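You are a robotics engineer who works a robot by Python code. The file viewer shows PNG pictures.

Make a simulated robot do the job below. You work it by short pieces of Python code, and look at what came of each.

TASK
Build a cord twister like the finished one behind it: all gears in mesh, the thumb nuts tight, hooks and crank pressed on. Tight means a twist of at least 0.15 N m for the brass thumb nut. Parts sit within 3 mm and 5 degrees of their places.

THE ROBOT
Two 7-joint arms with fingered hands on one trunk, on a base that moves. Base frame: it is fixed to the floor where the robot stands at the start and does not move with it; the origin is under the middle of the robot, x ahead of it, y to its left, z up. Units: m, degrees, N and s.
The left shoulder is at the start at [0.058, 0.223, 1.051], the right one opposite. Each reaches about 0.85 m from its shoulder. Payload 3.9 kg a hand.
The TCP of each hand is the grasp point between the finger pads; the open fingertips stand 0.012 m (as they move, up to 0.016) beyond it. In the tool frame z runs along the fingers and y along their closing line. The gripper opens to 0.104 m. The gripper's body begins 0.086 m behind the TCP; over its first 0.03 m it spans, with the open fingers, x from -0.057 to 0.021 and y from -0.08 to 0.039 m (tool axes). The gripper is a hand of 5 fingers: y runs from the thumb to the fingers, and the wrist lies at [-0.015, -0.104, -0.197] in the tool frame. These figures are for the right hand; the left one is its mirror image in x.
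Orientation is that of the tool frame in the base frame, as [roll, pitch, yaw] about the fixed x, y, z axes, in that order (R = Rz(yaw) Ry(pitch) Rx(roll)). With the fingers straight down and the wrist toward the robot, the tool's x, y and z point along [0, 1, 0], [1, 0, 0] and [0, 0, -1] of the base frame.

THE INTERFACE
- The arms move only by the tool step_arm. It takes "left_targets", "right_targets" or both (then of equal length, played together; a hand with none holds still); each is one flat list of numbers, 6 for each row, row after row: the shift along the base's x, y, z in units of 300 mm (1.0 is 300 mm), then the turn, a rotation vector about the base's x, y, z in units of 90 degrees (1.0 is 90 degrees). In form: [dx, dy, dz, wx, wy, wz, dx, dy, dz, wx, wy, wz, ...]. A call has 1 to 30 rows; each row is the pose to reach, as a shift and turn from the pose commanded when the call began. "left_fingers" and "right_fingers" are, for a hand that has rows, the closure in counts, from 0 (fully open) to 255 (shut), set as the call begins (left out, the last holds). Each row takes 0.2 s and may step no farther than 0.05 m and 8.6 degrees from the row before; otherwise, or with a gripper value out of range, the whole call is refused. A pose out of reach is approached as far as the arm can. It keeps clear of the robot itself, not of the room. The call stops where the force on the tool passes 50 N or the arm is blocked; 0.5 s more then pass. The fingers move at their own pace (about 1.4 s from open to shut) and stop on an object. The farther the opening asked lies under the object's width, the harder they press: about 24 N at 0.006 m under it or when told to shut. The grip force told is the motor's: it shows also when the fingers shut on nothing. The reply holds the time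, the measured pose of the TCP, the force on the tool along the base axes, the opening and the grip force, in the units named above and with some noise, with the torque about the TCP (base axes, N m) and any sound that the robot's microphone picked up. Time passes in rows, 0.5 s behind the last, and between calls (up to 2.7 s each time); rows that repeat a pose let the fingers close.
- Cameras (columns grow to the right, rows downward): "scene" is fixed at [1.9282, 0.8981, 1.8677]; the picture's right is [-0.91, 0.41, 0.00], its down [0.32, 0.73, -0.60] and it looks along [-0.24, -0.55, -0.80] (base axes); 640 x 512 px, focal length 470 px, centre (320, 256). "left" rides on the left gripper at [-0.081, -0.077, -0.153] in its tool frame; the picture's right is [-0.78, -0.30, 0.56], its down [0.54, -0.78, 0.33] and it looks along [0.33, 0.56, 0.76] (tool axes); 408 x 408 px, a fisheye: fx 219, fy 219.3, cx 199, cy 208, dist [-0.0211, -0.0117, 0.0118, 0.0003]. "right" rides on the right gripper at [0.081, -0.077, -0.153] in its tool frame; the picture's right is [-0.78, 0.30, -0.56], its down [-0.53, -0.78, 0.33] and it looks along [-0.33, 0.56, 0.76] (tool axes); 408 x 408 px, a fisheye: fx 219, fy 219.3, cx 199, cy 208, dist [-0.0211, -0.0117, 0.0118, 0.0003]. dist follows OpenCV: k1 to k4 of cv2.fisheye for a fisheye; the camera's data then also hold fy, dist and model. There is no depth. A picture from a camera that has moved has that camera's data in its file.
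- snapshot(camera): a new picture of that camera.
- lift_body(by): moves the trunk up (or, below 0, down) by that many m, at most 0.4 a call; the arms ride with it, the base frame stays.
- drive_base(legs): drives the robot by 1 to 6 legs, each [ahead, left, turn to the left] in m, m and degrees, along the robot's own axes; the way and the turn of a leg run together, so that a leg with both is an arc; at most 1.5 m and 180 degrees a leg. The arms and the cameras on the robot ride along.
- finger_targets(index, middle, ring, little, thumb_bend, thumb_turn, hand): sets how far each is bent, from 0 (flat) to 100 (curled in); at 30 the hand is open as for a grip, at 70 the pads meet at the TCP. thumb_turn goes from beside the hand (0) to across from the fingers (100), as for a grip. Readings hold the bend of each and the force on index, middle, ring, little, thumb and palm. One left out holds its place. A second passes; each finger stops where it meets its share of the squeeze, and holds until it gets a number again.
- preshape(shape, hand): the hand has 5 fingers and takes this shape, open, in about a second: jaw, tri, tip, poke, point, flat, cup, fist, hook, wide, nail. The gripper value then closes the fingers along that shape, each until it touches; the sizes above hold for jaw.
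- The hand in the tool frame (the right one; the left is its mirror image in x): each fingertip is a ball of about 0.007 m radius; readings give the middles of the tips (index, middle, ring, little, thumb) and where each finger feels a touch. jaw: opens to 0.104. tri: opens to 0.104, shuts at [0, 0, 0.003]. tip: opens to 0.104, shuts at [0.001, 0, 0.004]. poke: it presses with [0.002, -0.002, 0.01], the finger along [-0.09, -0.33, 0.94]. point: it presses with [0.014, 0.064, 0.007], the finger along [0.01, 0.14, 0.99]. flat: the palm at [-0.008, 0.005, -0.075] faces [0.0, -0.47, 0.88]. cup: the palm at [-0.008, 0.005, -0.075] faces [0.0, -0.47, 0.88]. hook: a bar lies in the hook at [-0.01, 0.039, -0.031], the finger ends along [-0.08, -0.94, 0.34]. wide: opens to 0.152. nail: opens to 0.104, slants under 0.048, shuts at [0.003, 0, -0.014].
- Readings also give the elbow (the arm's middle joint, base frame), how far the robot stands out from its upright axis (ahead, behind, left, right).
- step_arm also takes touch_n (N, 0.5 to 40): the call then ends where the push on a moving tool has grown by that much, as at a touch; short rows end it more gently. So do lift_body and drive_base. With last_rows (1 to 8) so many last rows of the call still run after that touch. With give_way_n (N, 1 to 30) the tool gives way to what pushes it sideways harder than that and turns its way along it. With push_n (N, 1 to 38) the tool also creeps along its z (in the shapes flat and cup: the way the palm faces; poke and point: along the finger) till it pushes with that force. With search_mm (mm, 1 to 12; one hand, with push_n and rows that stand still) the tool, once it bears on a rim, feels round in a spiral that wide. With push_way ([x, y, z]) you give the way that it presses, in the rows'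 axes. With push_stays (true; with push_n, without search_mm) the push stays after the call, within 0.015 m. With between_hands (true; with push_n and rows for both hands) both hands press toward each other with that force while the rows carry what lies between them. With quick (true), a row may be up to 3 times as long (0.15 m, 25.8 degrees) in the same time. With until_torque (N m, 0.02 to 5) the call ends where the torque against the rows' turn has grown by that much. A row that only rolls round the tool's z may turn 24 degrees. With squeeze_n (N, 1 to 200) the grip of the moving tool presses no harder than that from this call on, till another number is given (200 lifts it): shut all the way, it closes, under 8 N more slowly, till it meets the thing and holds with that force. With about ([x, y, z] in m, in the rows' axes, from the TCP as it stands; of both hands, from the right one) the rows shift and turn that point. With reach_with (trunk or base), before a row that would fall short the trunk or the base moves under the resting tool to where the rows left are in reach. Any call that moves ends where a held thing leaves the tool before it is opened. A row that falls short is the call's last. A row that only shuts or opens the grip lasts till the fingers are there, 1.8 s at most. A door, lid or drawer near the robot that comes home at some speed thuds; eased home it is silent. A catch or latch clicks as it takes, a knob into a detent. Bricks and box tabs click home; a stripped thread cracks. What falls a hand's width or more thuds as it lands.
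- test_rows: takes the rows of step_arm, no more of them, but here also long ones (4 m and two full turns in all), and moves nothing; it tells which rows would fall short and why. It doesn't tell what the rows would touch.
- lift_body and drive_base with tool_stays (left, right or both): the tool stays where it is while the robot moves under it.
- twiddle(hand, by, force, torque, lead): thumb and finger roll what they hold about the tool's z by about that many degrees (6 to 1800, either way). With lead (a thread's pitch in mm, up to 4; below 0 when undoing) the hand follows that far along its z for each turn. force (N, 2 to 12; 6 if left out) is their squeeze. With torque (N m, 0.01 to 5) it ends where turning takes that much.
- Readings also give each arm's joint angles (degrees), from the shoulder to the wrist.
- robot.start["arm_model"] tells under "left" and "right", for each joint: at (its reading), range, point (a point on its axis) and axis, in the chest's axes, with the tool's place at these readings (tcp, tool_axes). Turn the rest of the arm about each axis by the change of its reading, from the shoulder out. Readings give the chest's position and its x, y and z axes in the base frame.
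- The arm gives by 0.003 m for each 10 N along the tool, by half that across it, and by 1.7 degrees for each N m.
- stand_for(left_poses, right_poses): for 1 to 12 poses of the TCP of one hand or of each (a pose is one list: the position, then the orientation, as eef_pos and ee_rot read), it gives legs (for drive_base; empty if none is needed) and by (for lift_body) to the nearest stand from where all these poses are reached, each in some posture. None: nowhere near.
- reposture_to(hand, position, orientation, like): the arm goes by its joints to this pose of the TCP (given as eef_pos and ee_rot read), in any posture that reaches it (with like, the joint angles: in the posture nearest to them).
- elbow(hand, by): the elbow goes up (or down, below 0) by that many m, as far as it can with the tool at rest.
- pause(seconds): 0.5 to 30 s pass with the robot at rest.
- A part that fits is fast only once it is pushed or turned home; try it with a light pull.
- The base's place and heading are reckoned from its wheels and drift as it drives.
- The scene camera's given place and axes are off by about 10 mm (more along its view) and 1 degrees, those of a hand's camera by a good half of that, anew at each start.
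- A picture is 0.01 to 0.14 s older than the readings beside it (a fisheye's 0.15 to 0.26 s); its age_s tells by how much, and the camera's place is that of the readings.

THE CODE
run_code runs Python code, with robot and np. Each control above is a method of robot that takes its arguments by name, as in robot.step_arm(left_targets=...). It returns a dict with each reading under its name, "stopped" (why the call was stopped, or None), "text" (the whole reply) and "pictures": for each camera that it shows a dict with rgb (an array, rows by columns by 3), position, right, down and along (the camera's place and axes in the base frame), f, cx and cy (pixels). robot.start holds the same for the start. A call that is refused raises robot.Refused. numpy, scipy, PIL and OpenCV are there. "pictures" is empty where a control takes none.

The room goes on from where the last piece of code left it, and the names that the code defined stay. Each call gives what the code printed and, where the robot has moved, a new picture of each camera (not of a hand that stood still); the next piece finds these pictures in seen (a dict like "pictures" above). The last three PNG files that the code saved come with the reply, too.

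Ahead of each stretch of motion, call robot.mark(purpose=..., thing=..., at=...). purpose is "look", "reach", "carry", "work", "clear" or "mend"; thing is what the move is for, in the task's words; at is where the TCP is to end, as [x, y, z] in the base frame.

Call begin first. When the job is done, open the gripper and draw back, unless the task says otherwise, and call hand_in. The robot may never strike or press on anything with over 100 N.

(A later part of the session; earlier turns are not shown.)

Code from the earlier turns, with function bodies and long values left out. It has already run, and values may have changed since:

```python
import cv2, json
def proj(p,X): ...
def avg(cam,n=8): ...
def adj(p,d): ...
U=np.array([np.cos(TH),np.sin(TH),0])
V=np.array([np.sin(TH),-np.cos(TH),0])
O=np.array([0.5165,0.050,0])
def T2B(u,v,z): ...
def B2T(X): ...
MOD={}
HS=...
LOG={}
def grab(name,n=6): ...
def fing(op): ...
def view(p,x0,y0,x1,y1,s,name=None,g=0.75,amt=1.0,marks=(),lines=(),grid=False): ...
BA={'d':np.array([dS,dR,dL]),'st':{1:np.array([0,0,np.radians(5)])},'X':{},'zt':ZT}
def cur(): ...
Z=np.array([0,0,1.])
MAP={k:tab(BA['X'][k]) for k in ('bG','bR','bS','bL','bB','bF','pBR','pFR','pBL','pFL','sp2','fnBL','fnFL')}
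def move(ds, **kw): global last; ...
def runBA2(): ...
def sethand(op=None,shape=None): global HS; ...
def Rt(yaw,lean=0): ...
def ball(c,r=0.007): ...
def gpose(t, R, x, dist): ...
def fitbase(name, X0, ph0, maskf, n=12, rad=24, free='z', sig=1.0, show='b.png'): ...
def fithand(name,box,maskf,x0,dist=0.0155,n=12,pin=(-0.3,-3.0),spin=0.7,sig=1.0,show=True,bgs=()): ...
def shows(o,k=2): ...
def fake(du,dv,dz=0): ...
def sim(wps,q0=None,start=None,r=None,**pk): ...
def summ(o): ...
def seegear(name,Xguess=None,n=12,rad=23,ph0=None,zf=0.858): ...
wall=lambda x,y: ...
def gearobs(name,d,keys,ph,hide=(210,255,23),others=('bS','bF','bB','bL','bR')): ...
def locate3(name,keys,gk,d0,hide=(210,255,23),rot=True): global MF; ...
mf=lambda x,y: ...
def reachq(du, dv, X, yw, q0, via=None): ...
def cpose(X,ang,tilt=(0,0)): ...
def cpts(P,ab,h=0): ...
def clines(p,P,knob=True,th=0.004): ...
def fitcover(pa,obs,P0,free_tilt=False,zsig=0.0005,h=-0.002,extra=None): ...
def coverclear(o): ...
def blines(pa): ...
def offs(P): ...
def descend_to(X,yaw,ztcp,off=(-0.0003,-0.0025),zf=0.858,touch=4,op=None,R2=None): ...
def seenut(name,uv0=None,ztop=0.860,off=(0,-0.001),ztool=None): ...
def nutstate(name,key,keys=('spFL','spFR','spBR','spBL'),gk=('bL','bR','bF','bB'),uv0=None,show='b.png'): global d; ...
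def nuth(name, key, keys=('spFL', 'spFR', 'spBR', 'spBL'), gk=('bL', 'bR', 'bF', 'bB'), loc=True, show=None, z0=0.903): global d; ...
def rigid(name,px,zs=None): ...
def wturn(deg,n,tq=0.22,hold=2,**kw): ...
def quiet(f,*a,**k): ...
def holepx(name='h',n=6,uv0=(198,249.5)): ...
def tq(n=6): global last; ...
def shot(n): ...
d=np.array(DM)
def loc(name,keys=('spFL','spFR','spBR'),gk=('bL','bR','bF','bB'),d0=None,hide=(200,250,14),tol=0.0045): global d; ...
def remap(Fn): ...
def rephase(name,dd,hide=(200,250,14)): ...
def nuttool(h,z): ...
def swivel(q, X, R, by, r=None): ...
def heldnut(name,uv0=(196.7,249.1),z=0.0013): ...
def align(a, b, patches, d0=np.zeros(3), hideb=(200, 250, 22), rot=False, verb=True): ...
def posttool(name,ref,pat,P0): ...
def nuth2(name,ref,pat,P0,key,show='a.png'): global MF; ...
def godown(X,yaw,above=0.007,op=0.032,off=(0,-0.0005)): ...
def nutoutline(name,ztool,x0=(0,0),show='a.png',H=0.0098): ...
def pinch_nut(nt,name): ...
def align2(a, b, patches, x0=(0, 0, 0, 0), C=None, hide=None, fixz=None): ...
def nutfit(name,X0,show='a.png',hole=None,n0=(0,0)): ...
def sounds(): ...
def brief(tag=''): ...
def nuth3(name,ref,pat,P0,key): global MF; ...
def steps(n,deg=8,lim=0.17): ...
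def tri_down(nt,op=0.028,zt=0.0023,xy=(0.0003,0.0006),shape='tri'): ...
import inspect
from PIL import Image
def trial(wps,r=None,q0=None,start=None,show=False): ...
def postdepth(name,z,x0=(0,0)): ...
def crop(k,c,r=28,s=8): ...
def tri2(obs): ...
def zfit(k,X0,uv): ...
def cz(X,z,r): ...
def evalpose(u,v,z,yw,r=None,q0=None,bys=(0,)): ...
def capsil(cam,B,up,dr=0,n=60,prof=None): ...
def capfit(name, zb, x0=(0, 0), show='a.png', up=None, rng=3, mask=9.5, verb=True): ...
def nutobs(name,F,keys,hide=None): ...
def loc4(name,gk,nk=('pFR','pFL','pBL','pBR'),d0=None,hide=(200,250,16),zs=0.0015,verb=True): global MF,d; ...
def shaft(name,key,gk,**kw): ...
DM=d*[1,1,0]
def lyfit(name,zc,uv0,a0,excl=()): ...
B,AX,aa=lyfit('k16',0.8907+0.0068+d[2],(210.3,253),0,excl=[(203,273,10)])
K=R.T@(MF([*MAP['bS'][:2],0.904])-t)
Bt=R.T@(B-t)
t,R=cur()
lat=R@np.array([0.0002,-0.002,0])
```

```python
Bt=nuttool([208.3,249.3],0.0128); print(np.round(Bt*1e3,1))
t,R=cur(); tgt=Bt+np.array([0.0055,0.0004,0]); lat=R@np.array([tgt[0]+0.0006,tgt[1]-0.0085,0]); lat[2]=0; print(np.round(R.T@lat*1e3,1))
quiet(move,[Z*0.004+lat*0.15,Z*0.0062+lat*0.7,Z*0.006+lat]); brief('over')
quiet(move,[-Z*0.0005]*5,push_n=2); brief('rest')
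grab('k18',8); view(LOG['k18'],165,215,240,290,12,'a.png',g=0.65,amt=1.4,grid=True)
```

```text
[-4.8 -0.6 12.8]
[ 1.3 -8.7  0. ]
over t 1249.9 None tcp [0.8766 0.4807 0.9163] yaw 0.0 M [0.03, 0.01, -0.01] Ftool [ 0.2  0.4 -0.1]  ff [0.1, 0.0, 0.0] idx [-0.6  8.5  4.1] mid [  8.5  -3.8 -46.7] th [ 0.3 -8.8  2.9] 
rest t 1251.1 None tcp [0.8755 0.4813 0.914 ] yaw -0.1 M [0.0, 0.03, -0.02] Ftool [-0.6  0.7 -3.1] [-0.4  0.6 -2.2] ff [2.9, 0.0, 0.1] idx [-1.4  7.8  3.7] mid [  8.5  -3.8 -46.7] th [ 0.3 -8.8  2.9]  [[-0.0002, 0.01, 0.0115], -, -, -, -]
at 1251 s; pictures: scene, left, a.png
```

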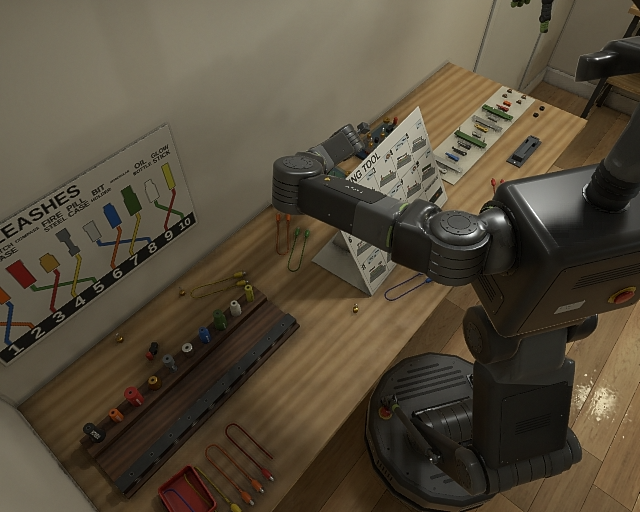

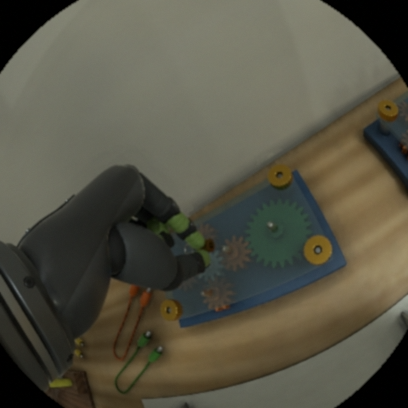

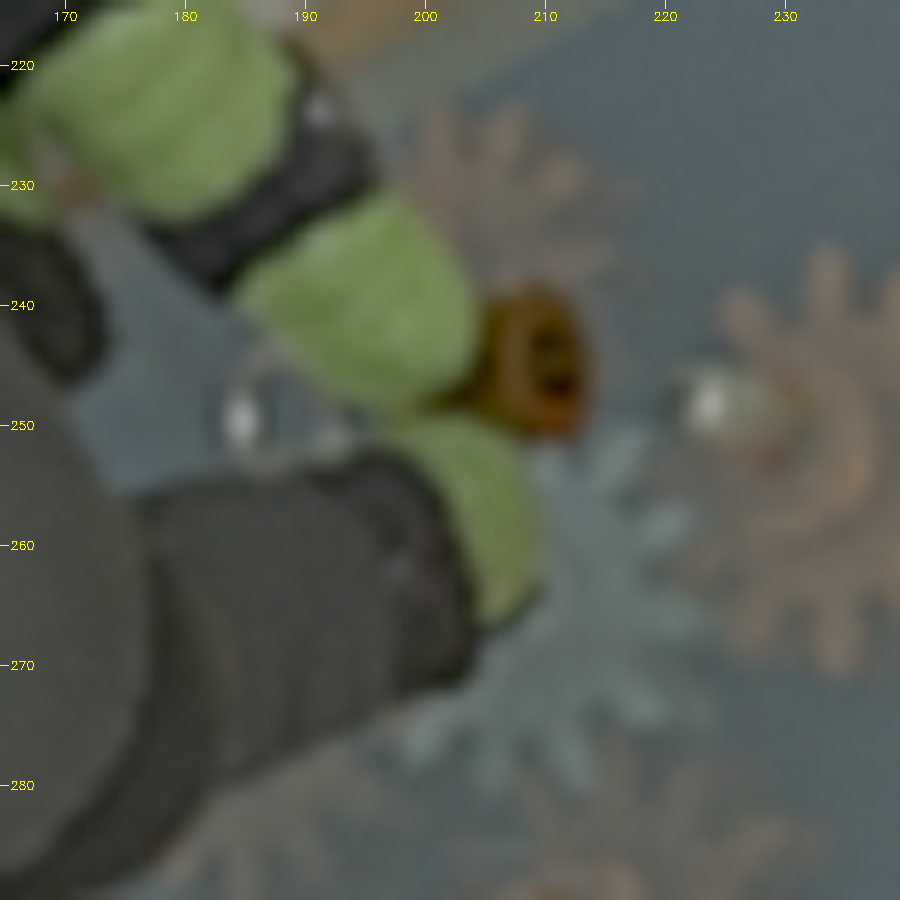

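```python
quiet(move,[-U*a*0.016+V*a*0.002 for a in (0.12,0.3,0.5,0.7,0.88,1)],push_n=2.5); brief('drag')
grab('k19',8); view(LOG['k19'],165,215,240,290,12,'a.png',g=0.65,amt=1.4,grid=True)
```

```text
drag t 1252.8 None tcp [0.8596 0.4816 0.9114] yaw -0.1 M [0.03, 0.01, 0.0] Ftool [-0.3 -0.3 -1.2]  ff [0.0, 0.0, 0.8] idx [-1.4  7.8  3.7] mid [  8.5  -3.8 -46.7] th [ 0.3 -8.8  2.9]  [-, -, -, -, [-0.0009, -0.0088, 0.0104]]
at 1253 s; pictures: scene, left, a.png
```

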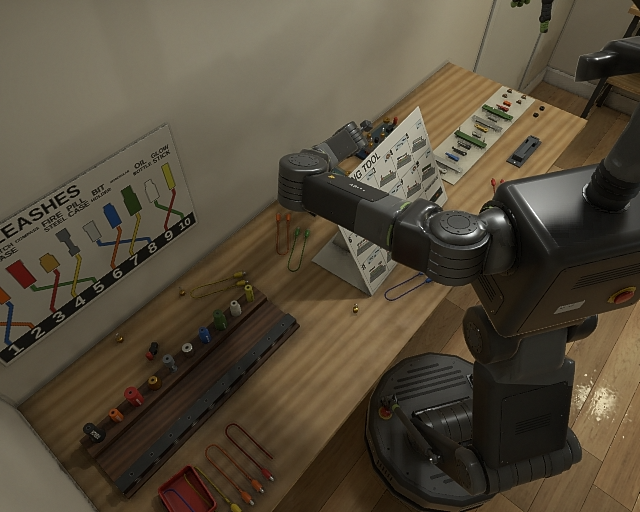

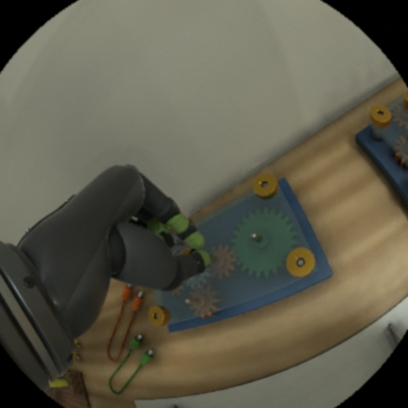

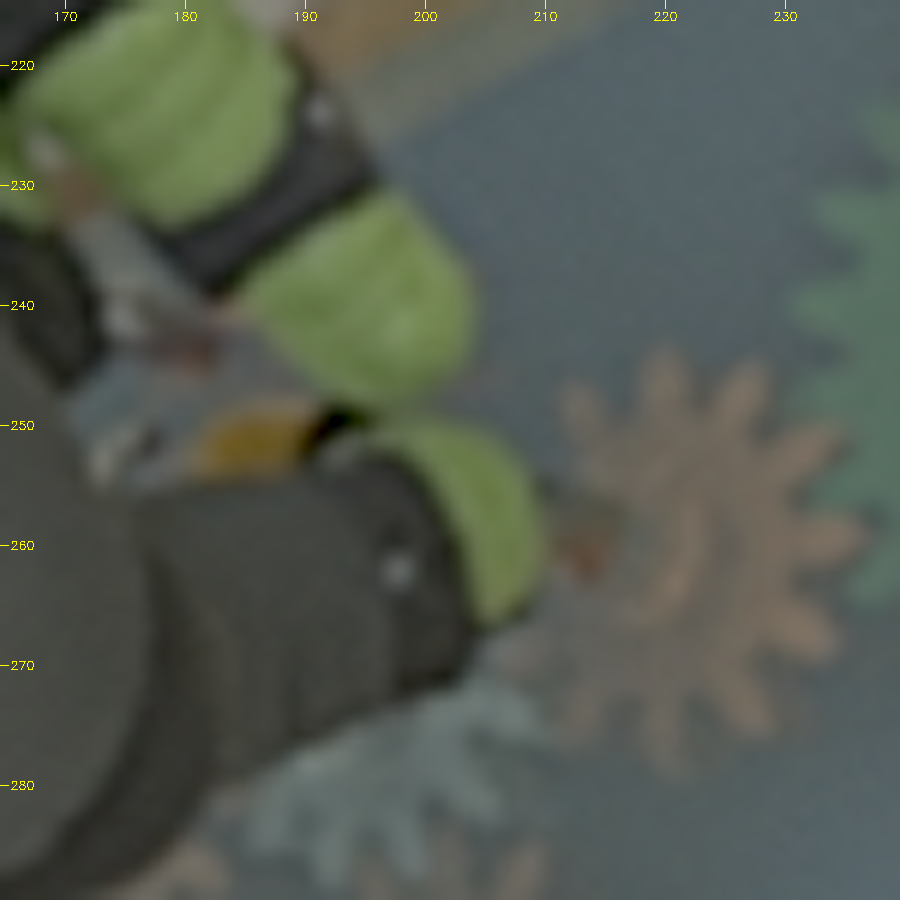

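```python
t,R=cur(); tg=T2B(0.884,0.488,0.924); dl=tg-t
robot.mark(purpose='mend',thing='hook',at=[float(x) for x in tg])
quiet(move,[dl*[1,1,0]*a+Z*dl[2]*b for a,b in ((0.02,0.35),(0.25,0.8),(0.65,1),(0.93,1),(1,1))]); brief('up')
last=robot.preshape(shape='poke',hand='left'); brief('poke'); print(np.array(last['left_fingertips'])*1e3,last['left_bend'])
grab('k20',10); q=LOG['k20']; view(q,150,200,250,300,10,'a.png',g=0.65,amt=1.4,grid=True,lines=[ball(q['tips'][0])])
```

```text
up t 1254.1 None tcp [0.884  0.4896 0.9247] yaw -0.1 M [0.01, 0.01, -0.03] Ftool [ 0.7  0.4 -0.1]  ff [0.0, 0.0, 0.1] idx [-1.4  7.8  3.7] mid [  8.5  -3.8 -46.7] th [ 0.3 -8.8  2.9] 
poke t 1255.7 None tcp [0.8842 0.4895 0.9252] yaw -0.1 M [-0.02, 0.01, 0.0] Ftool [-0.6 -0.  -0.4]  ff [0.1, 0.0, 0.0] idx [-1.1  3.   3.6] mid [  9.3  -2.7 -41.9] th [-12.    0.5 -38.6] 
[[ -1.1   3.    3.6]
 [  9.3  -2.7 -41.9]
 [ 24.7  -8.3 -49.5]
 [ 38.7  -8.5 -55.4]
 [-12.    0.5 -38.6]] [70.0, 90.0, 91.0, 92.0, 100.0, 91.0]
at 1256 s; pictures: scene, left, a.png
```

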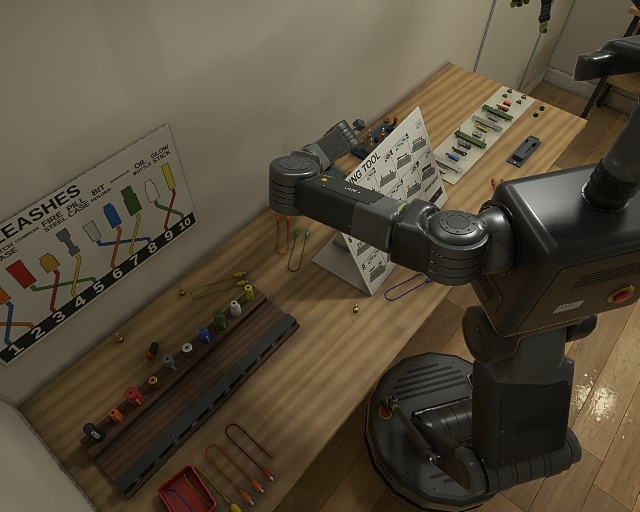

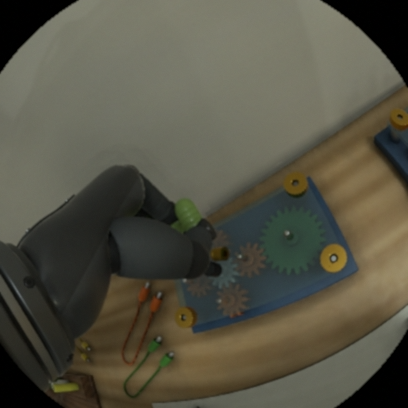

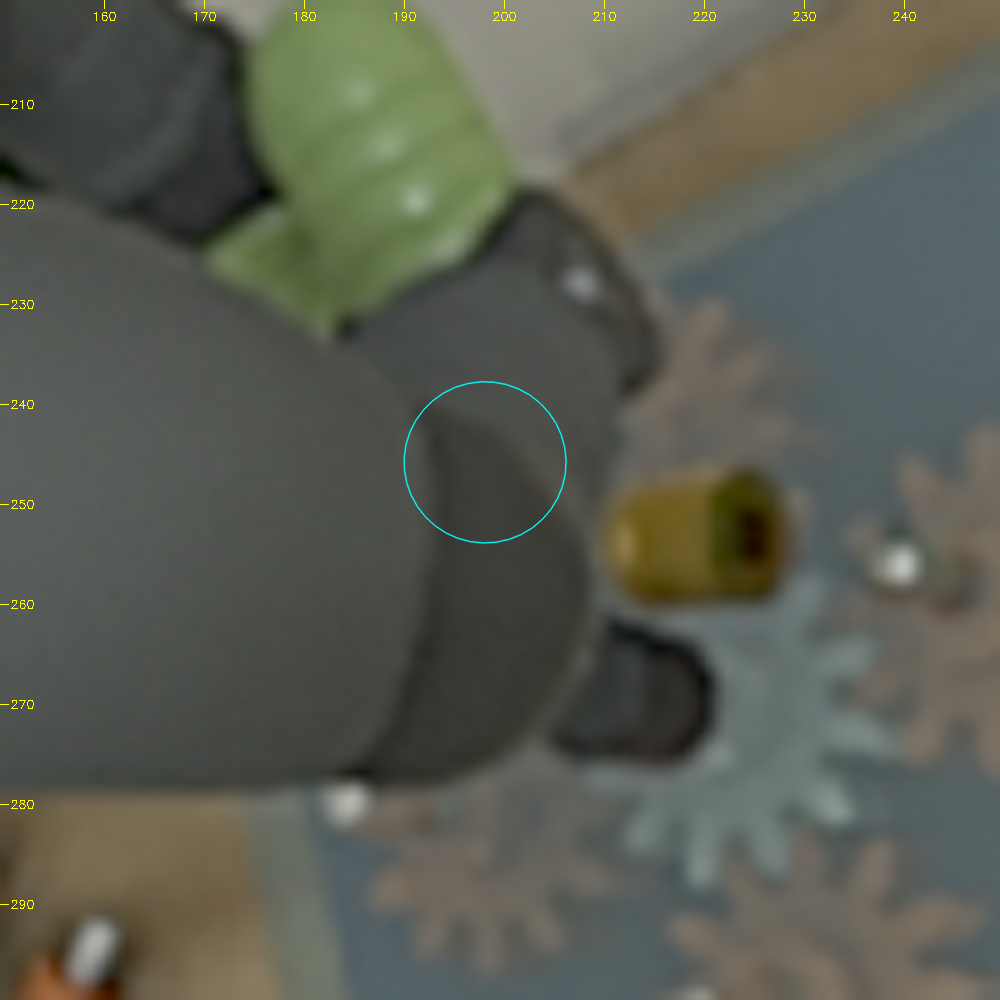

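```python
t,R=quiet(loc4,'k20',('bR','bF'),hide=(195,250,22),d0=DM); print(np.round([d@U*1e3,d@V*1e3,d[2]*1e3],1),B2T(t))
B,AX,aa=lyfit('k20',0.8907+0.0075+d[2],(224,253),15,excl=[])
OB={k:R.T@(MF([*MAP[k][:2],0.9015])-t) for k in ('bR','bS','bB','bG')}; Bt=R.T@(B-t); At=R.T@AX; print(np.round(Bt*1e3,1),At.round(2),{k:np.round(v_*1e3,1) for k,v_ in OB.items()})
```

```text
[-6.5  4.   2.7] [0.8846 0.4888 0.9246]
open end [0.8709 0.4818 0.9009] axis angle 23.8 score 0.228
[-13.8  -6.8  23.7] [0.91 0.4  0.  ] {'bR': array([-25.1, -16.3,  20.4]), 'bS': array([  5.1, -14.1,  20.5]), 'bB': array([ 2.8, 16.3, 20.4]), 'bG': array([-70.5, -19.5,  20.3])}
at 1256 s; pictures: a.png
```

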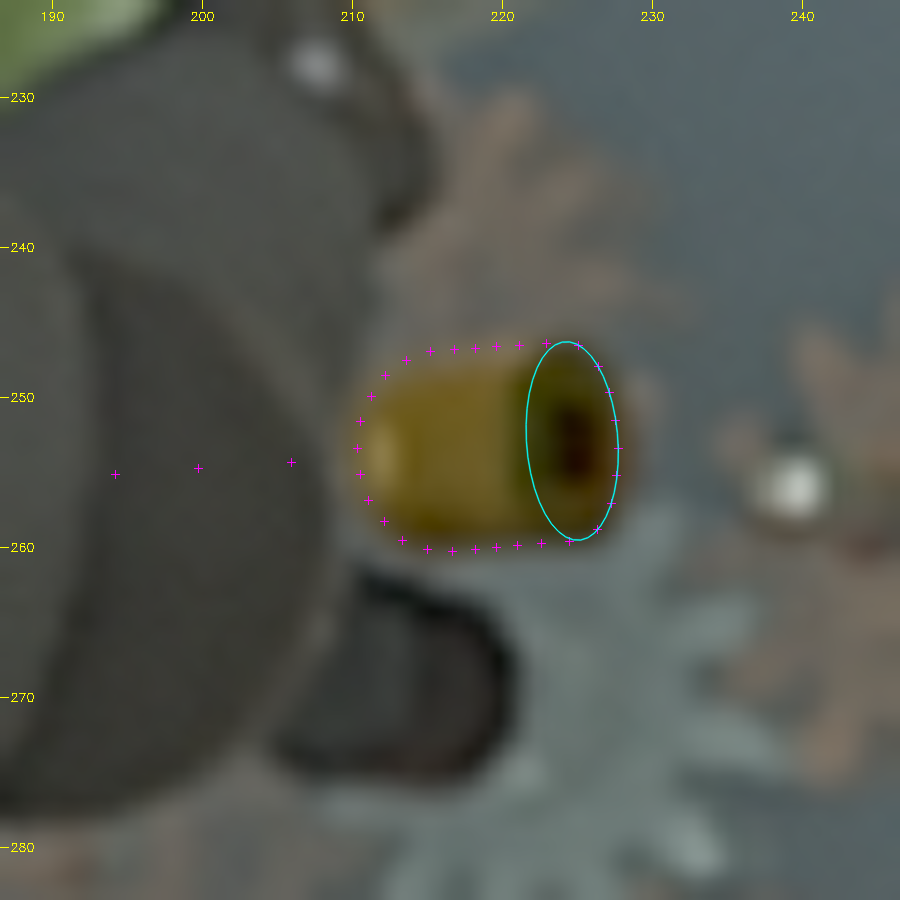

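```python
t,R=cur(); lat=R@np.array([0.0098,-0.0005,0]); lat[2]=0; dz=0.0165
quiet(move,[lat*0.5-Z*0.002,lat*0.95-Z*0.006,lat-Z*0.012,lat-Z*dz]); brief('above')
quiet(move,[-Z*0.0005]*5,push_n=2,push_way=[0,0,-1]); brief('rest')
grab('k21',8); view(LOG['k21'],165,205,255,295,10,'a.png',g=0.65,amt=1.4,grid=True)
```

```text
above t 1257.1 None tcp [0.8938 0.4888 0.9077] yaw -0.1 M [0.03, 0.0, 0.02] Ftool [ 0.  -0.1 -0.5]  ff [0.1, 0.0, 0.0] idx [-2.5  1.7  2.8] mid [  8.7  -3.2 -46.5] th [ -7.1  -3.6 -40.9] 
rest t 1258.2 None tcp [0.8944 0.4893 0.9058] yaw -0.1 M [-0.01, 0.01, -0.02] Ftool [ 0.2  0.3 -1. ] [ 0.1  0.9 -1.2] ff [0.2, 0.0, 0.1] idx [-2.5  1.7  2.8] mid [  8.7  -3.2 -46.5] th [ -7.1  -3.6 -40.9]
at 1259 s; pictures: scene, left, a.png
```

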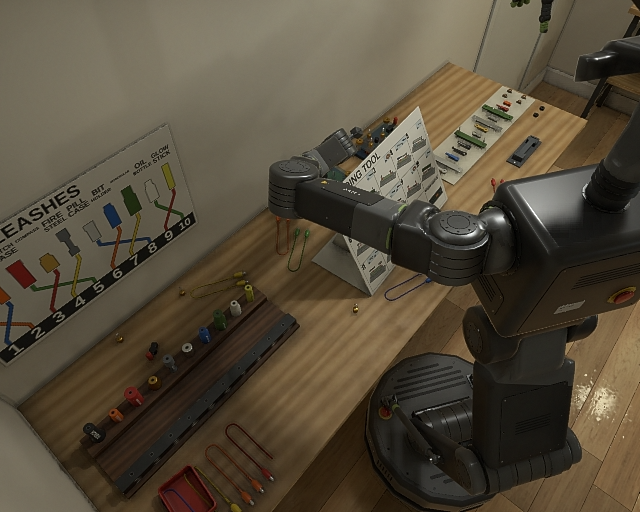

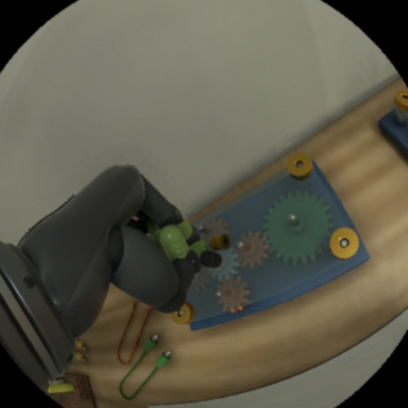

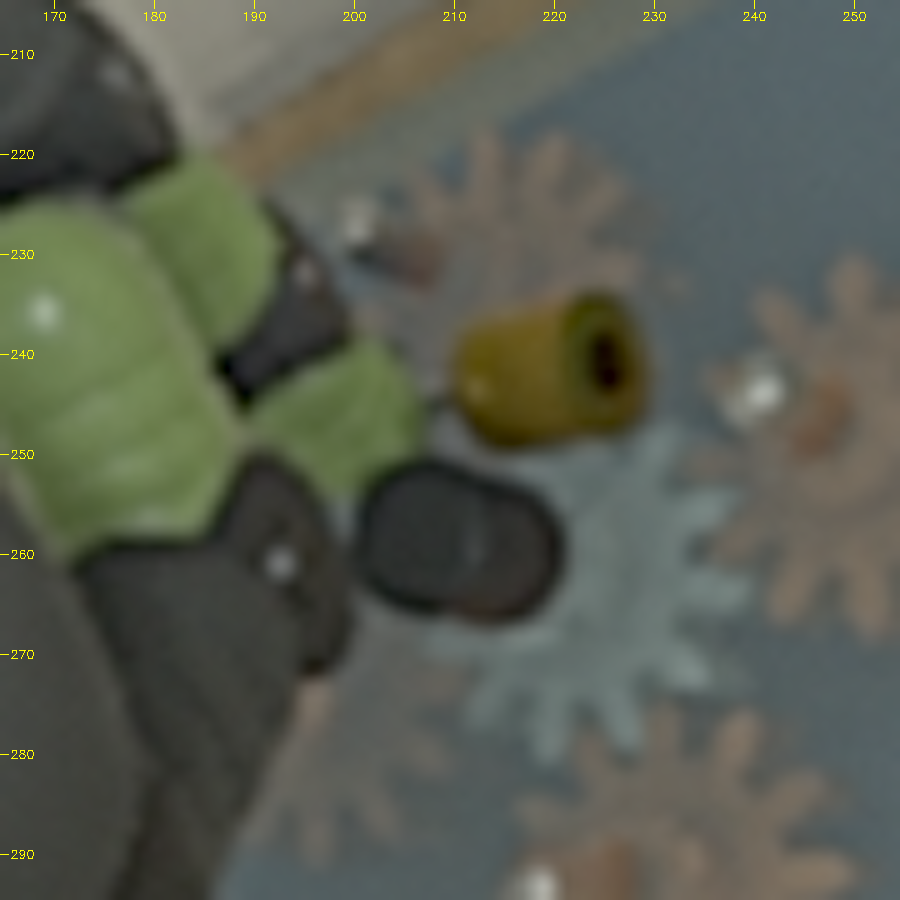

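```python
print(np.round(nuttool([225,241.2],0.0075)*1e3,1))
quiet(move,[-U*a*0.012+V*a*0.0008 for a in (0.02,0.1,0.3,0.55,0.8,1)],push_n=2.0,push_way=[0,0,-1]); brief('push')
grab('k22',8); view(LOG['k22'],165,205,255,295,10,'a.png',g=0.65,amt=1.4,grid=True)
```

```text
[-24.2  -4.4   7.5]
push t 1260.4 None tcp [0.882  0.4895 0.9054] yaw -0.2 M [-0.01, -0.03, 0.04] Ftool [-0.7 -0.1 -0. ]  ff [1.2, 0.1, 0.1] idx [-2.2 -0.9  2.7] mid [  8.7  -3.2 -46.5] th [ -5.9  -2.9 -41.3]  [[-0.0032, 0.0013, 0.0088], -, -, -, -]
at 1260 s; pictures: scene, left, a.png
```

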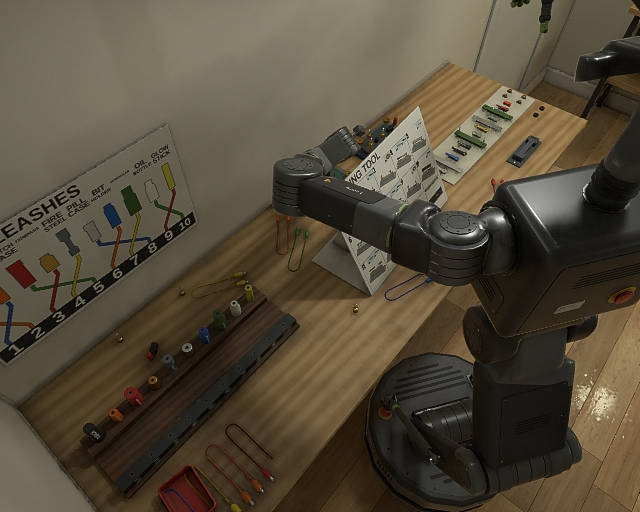

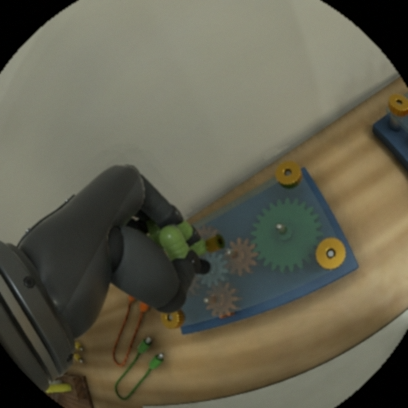

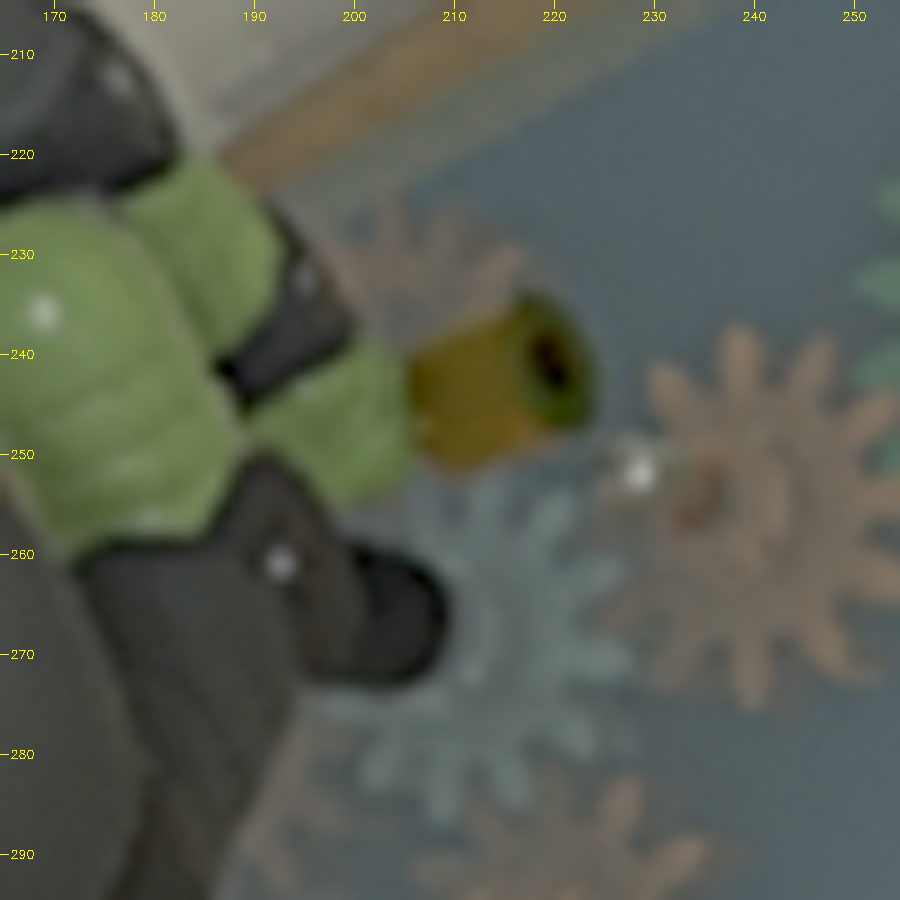

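```python
print(np.round(nuttool([219.7,241],0.0075)*1e3,1),np.round(nuttool([228.4,252],0.0045)*1e3,1))
quiet(move,[-U*a*0.013+V*a*0.001 for a in (0.15,0.4,0.65,0.88,1)]); brief('push')
grab('k23',8); view(LOG['k23'],165,205,255,295,10,'a.png',g=0.65,amt=1.4,grid=True)
```

```text
[-19.9  -1.7   7.5] [-24.6 -15.5   4.5]
push t 1261.7 None tcp [0.8699 0.4912 0.906 ] yaw -0.1 M [0.0, 0.0, -0.01] Ftool [ 0.5 -0.8 -2.7]  ff [2.9, 0.1, 0.1] idx [-2.   0.6  3.3] mid [  8.7  -3.2 -46.5] th [ -5.9  -2.9 -41.3]  [[-0.0033, 0.0011, 0.0063], -, -, -, -]
at 1262 s; pictures: scene, left, a.png
```

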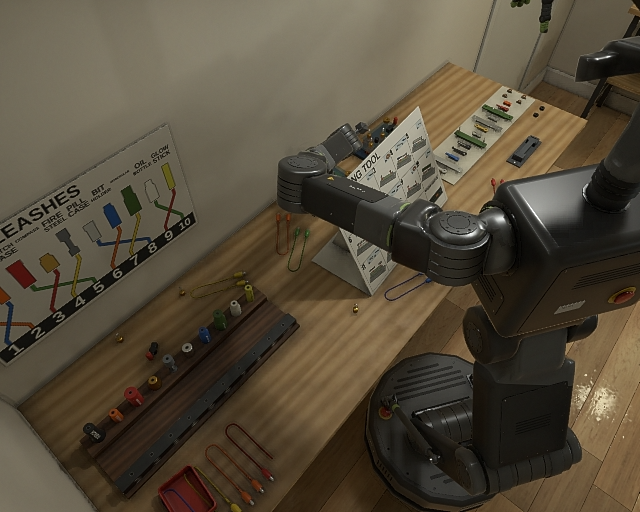

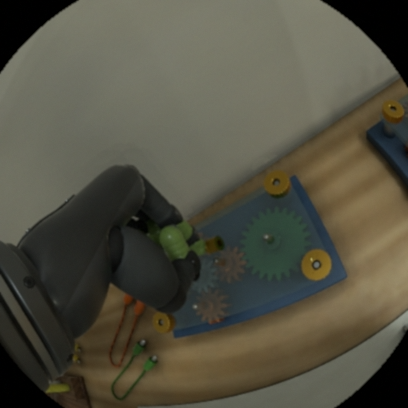

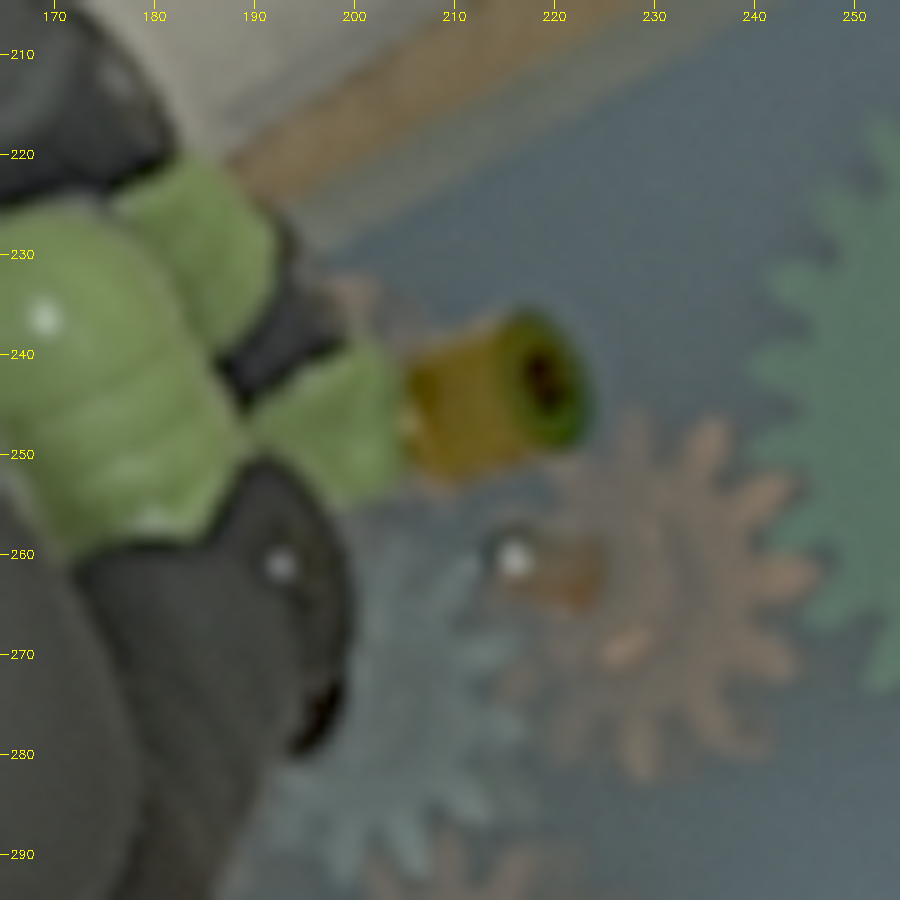

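```python
quiet(move,[-U*a*0.021-V*a*0.0005+Z*0.0003 for a in (0.1,0.28,0.48,0.68,0.88,1)]); brief('push')
grab('k24',8); view(LOG['k24'],165,205,255,295,10,'a.png',g=0.65,amt=1.4,grid=True)
```

```text
push t 1263.3 None tcp [0.8478 0.4892 0.906 ] yaw -0.1 M [-0.02, -0.03, -0.03] Ftool [ 0.4 -0.6 -1.6]  ff [2.4, 0.0, 0.0] idx [-1.6  0.3  3.5] mid [  8.7  -3.2 -46.5] th [ -5.9  -2.9 -41.3]  [[-0.0047, 0.0005, 0.0074], -, -, -, -]
at 1263 s; pictures: scene, left, a.png
```

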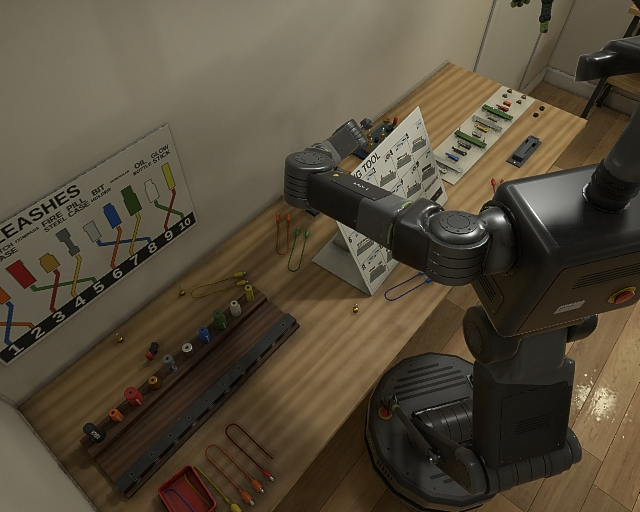

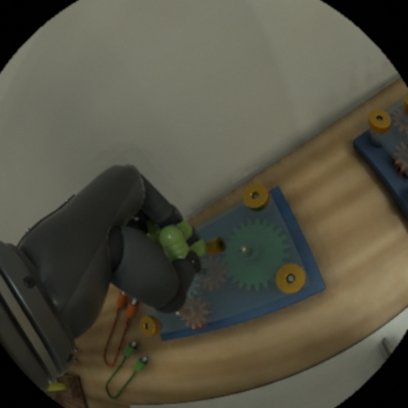

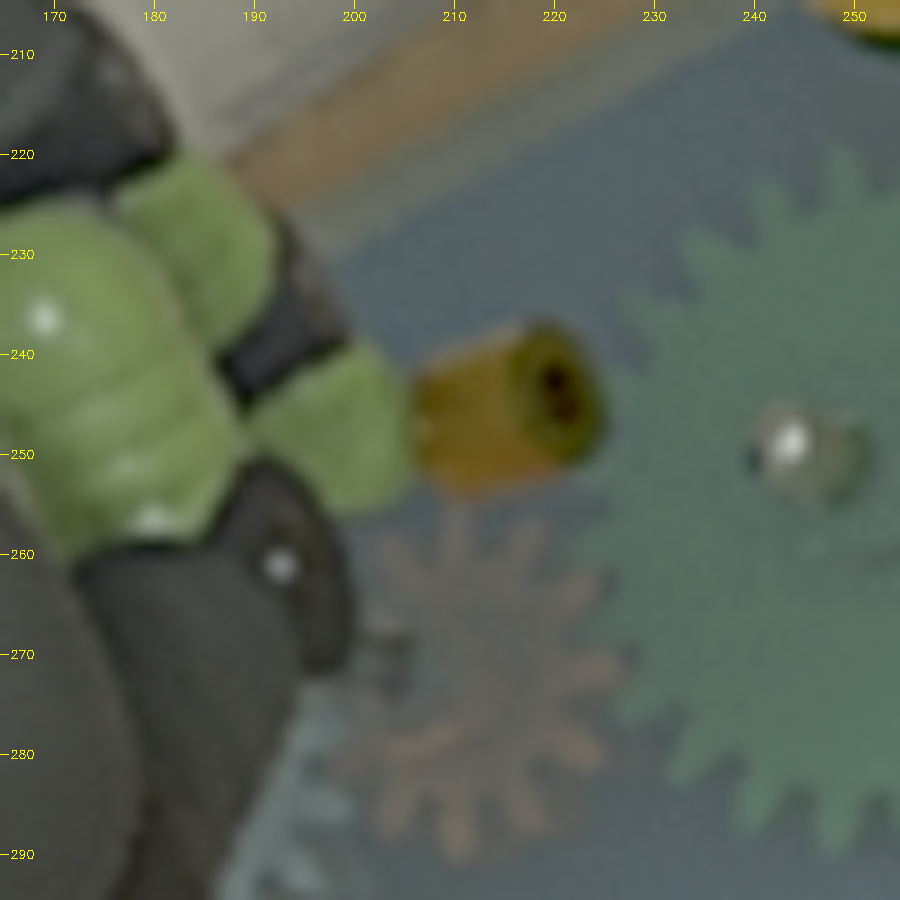

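```python
sethand(0.012,'tip')
def tableclear(X,R):
    H=HS.copy(); H[:,0]*=-1; P=X+H[:,:3]@R.T; Tt=np.array([B2T(p) for p in P]); dz=Tt[:,2]-0.85; dv=-Tt[:,1]
    dist=np.where(dv>0,np.where(dz>0,np.hypot(dv,dz),dv),dz)-H[:,3]; return dist
q_now=np.array(last['left_joint angles'])
for u,v in ((1.22,0.09),(1.28,0.09)):
  for yw in (-75,-90,-110,-130):
    for ln in (65,75):
        wps=[(T2B(0.85,0.485,0.97),Rt(-15,-10)),(T2B(1.05,0.46,0.98),Rt(-60,0)),(T2B(1.21,0.385,0.99),Rt(-85,5)),(T2B(u,0.2,0.99),Rt(yw,35)),(T2B(u,v,0.93),Rt(yw,ln)),(T2B(u,v,0.86),Rt(yw,ln))]
        o=sim(wps); tcx=tableclear(*wps[-1]); print(u,yw,ln,len(o),summ(o),'elbow',np.round(o[-1][1],2),'table',np.round(np.sort(tcx)[:4]*1e3),np.argsort(tcx)[:4])
s=avg('scene',6); sa=adj(s,BA['d'][0]) if len(BA['d'])>0 else s
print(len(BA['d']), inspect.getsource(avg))
```

```text
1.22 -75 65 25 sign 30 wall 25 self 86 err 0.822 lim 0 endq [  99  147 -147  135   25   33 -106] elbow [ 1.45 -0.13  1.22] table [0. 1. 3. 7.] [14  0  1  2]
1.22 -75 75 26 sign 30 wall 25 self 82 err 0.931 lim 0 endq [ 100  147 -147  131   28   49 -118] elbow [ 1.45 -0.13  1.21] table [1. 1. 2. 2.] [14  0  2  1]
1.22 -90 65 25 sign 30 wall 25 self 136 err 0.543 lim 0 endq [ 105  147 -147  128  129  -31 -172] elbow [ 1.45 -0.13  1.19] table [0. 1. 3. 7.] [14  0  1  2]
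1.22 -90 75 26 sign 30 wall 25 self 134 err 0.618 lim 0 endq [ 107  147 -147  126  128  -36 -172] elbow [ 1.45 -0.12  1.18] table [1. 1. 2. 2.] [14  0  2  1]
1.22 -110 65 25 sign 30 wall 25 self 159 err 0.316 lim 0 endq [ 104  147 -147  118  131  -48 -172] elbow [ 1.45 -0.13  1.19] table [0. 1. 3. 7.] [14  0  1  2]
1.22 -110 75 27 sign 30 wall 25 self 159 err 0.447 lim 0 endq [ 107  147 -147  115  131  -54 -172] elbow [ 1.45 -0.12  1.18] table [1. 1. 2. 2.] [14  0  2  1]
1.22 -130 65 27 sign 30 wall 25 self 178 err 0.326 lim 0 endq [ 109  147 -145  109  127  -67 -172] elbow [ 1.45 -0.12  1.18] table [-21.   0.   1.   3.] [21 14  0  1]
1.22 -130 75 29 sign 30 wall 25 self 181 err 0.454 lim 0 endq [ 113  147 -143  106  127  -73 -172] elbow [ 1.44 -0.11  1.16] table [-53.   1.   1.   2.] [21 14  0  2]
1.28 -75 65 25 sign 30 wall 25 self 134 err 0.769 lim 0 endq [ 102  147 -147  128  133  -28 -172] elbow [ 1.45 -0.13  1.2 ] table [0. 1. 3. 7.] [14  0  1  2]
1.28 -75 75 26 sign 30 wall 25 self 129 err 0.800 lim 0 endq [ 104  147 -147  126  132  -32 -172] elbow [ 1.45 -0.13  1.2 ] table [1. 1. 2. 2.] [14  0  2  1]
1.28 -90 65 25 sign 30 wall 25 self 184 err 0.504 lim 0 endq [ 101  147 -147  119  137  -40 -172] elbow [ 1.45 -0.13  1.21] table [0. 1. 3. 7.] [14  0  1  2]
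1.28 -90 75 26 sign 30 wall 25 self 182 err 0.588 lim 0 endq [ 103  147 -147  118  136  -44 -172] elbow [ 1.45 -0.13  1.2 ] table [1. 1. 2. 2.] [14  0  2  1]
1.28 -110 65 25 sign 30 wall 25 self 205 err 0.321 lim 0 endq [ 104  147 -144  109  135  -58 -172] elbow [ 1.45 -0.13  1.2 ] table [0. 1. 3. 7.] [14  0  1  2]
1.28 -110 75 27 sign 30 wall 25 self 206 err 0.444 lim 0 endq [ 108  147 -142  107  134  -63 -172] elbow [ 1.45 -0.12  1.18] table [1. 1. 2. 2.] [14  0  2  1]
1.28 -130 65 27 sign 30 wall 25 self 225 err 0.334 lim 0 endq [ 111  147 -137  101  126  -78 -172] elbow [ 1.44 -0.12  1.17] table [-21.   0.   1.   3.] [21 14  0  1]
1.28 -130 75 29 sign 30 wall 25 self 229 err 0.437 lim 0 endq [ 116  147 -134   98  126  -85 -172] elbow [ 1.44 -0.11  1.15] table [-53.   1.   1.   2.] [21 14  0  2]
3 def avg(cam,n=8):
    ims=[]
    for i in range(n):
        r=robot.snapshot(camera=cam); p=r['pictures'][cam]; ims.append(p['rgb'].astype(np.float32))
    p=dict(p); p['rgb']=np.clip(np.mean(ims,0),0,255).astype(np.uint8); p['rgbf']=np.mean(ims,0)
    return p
at 1263 s; pictures: none, as the robot has not moved
```

```python
o0=sim([(T2B(0.85,0.485,0.97),Rt(-15,-10)),(T2B(1.05,0.46,0.98),Rt(-60,0)),(T2B(1.20,0.385,0.99),Rt(-90,0))]); qm=o0[-1][0]; st0=(T2B(1.20,0.385,0.99),Rt(-90,0))
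def rackclear(X,R):
    H=HS.copy(); H[:,0]*=-1; P=X+H[:,:3]@R.T; Tt=np.array([B2T(p) for p in P]); lo=np.array([1.245,0.22,0.8]); hi=np.array([1.75,0.39,0.89]); lo2=np.array([1.25,0.35,0.8]); hi2=np.array([1.75,0.39,0.925])
    return min((np.linalg.norm(Tt-np.clip(Tt,lo,hi),axis=1)-H[:,3]).min(),(np.linalg.norm(Tt-np.clip(Tt,lo2,hi2),axis=1)-H[:,3]).min())
for u,v in ((1.22,0.15),(1.30,0.14),(1.18,0.28),(1.19,0.40),(1.19,0.47)):
    for yw in (-30,-60,-90,-120,-150,-180,-210):
        X=T2B(u,v,0.862); R_=Rt(yw,50); o=sim([(X+Z*0.08,Rt(yw,35)),(X,R_)],q0=qm,start=st0); rng=MOD['left']['rng']; m=min(np.minimum(x[0]-rng[:,0],rng[:,1]-x[0]).min() for x in o)
        if m>3 and max(x[3] for x in o)<0.001: print(u,v,yw,summ(o),'table %.0f rack %.0f'%(np.sort(tableclear(X,R_))[3]*1e3,rackclear(X,R_)*1e3))
```

```text
1.19 0.4 -30 sign -6 wall 113 self 207 err 0.000 lim 20 endq [  68   70 -124  112    0  -82   74] table 13 rack 38
1.19 0.47 -30 sign 27 wall 61 self 274 err 0.000 lim 32 endq [  66   69 -115  100    3  -71   67] table 13 rack 65
1.19 0.47 -60 sign 91 wall 67 self 295 err 0.000 lim 18 endq [  74   80 -129  102  -28  -44   72] table 13 rack 27
at 1263 s; pictures: none, as the robot has not moved
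```

```python
for yw in (-15,-30,-45,-60):
  for ln in (50,56):
    X=T2B(1.19,0.47,0.861); R_=Rt(yw,ln); o=sim([(T2B(0.86,0.485,0.97),Rt(-15,-10)),(T2B(1.05,0.47,0.98),Rt(-45,5)),(X+Z*0.09,Rt(yw,30)),(X,R_)]); tcx=tableclear(X,R_)
    print(yw,ln,len(o),summ(o),'table',np.round(np.sort(tcx)[:5]*1e3),np.argsort(tcx)[:5],'rack %.0f'%(rackclear(X,R_)*1e3))
def ortho(q,u0,u1,v0,v1,res=0.001,z=0.852,pa=None):
    pa=pa or adj(q,BA['d'][2]); uu,vv=np.meshgrid(np.arange(u1,u0,-res),np.arange(v1,v0,-res)); P=O+uu[...,None]*U+vv[...,None]*V; P[...,2]=z
    px=proj(pa,P.reshape(-1,3)).reshape(*uu.shape,2).astype(np.float32); im=cv2.remap(np.clip(q['rgbf'],0,255).astype(np.float32),px[...,0],px[...,1],cv2.INTER_CUBIC); im=(255*(np.clip(im,0,255)/255)**0.7).astype(np.uint8).copy()
    for u in np.arange(np.ceil(u0*20)/20,u1,0.05): x=int((u1-u)/res); cv2.line(im,(x,0),(x,im.shape[0]),(255,255,0),1); cv2.putText(im,'%.2f'%u,(x+2,12),0,0.4,(255,255,0),1)
    for v in np.arange(np.ceil(v0*20)/20,v1,0.05): y=int((v1-v)/res); cv2.line(im,(0,y),(im.shape[1],y),(255,255,0),1); cv2.putText(im,'%.2f'%v,(2,y-2),0,0.4,(255,255,0),1)
    return im
Image.fromarray(ortho(LOG['n40'],1.05,1.55,0.3,0.58,0.0005)).save('a.png')
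Image.fromarray(ortho(s,0.95,1.7,0.05,0.58,0.0007,pa=adj(s,BA['d'][0]))).save('b.png')
```

```text
-15 50 17 sign 20 wall 25 self 278 err 0.000 lim 29 endq [  71   62 -118   94   17  -80   72] table [ 1.  1.  6. 12. 15.] [14  0  1 15  2] rack 73
-15 56 17 sign 15 wall 25 self 278 err 0.000 lim 28 endq [  69   58 -119   91   16  -85   71] table [ 1.  1.  5.  8. 10.] [14  0  1 21 15] rack 74
-30 50 15 sign 19 wall 25 self 274 err 0.000 lim 28 endq [  69   69 -119  100    4  -71   68] table [ 1.  1.  6. 12. 15.] [14  0  1 15  2] rack 64
-30 56 16 sign 19 wall 25 self 267 err 0.000 lim 27 endq [  68   65 -120   98    2  -77   68] table [ 1.  1.  5.  8. 10.] [14  0  1 21 15] rack 66
-45 50 15 sign 16 wall 25 self 276 err 0.000 lim 27 endq [  68   75 -120  102  -11  -58   67] table [ 1.  1.  6. 12. 15.] [14  0  1 15  2] rack 52
-45 56 16 sign 17 wall 25 self 265 err 0.000 lim 26 endq [  66   72 -121  102  -13  -65   67] table [ 1.  1.  5.  8. 10.] [14  0  1 21 15] rack 53
-60 50 15 sign 14 wall 25 self 278 err 0.000 lim 20 endq [  72   80 -127  101  -28  -44   72] table [ 1.  1.  6. 12. 15.] [14  0  1 15  2] rack 26
-60 56 16 sign 15 wall 25 self 278 err 0.000 lim 18 endq [  70   77 -129  101  -31  -52   72] table [ 1.  1.  5.  8. 10.] [14  0  1 21 15] rack 25
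at 1263 s; pictures: a.png, b.png
```

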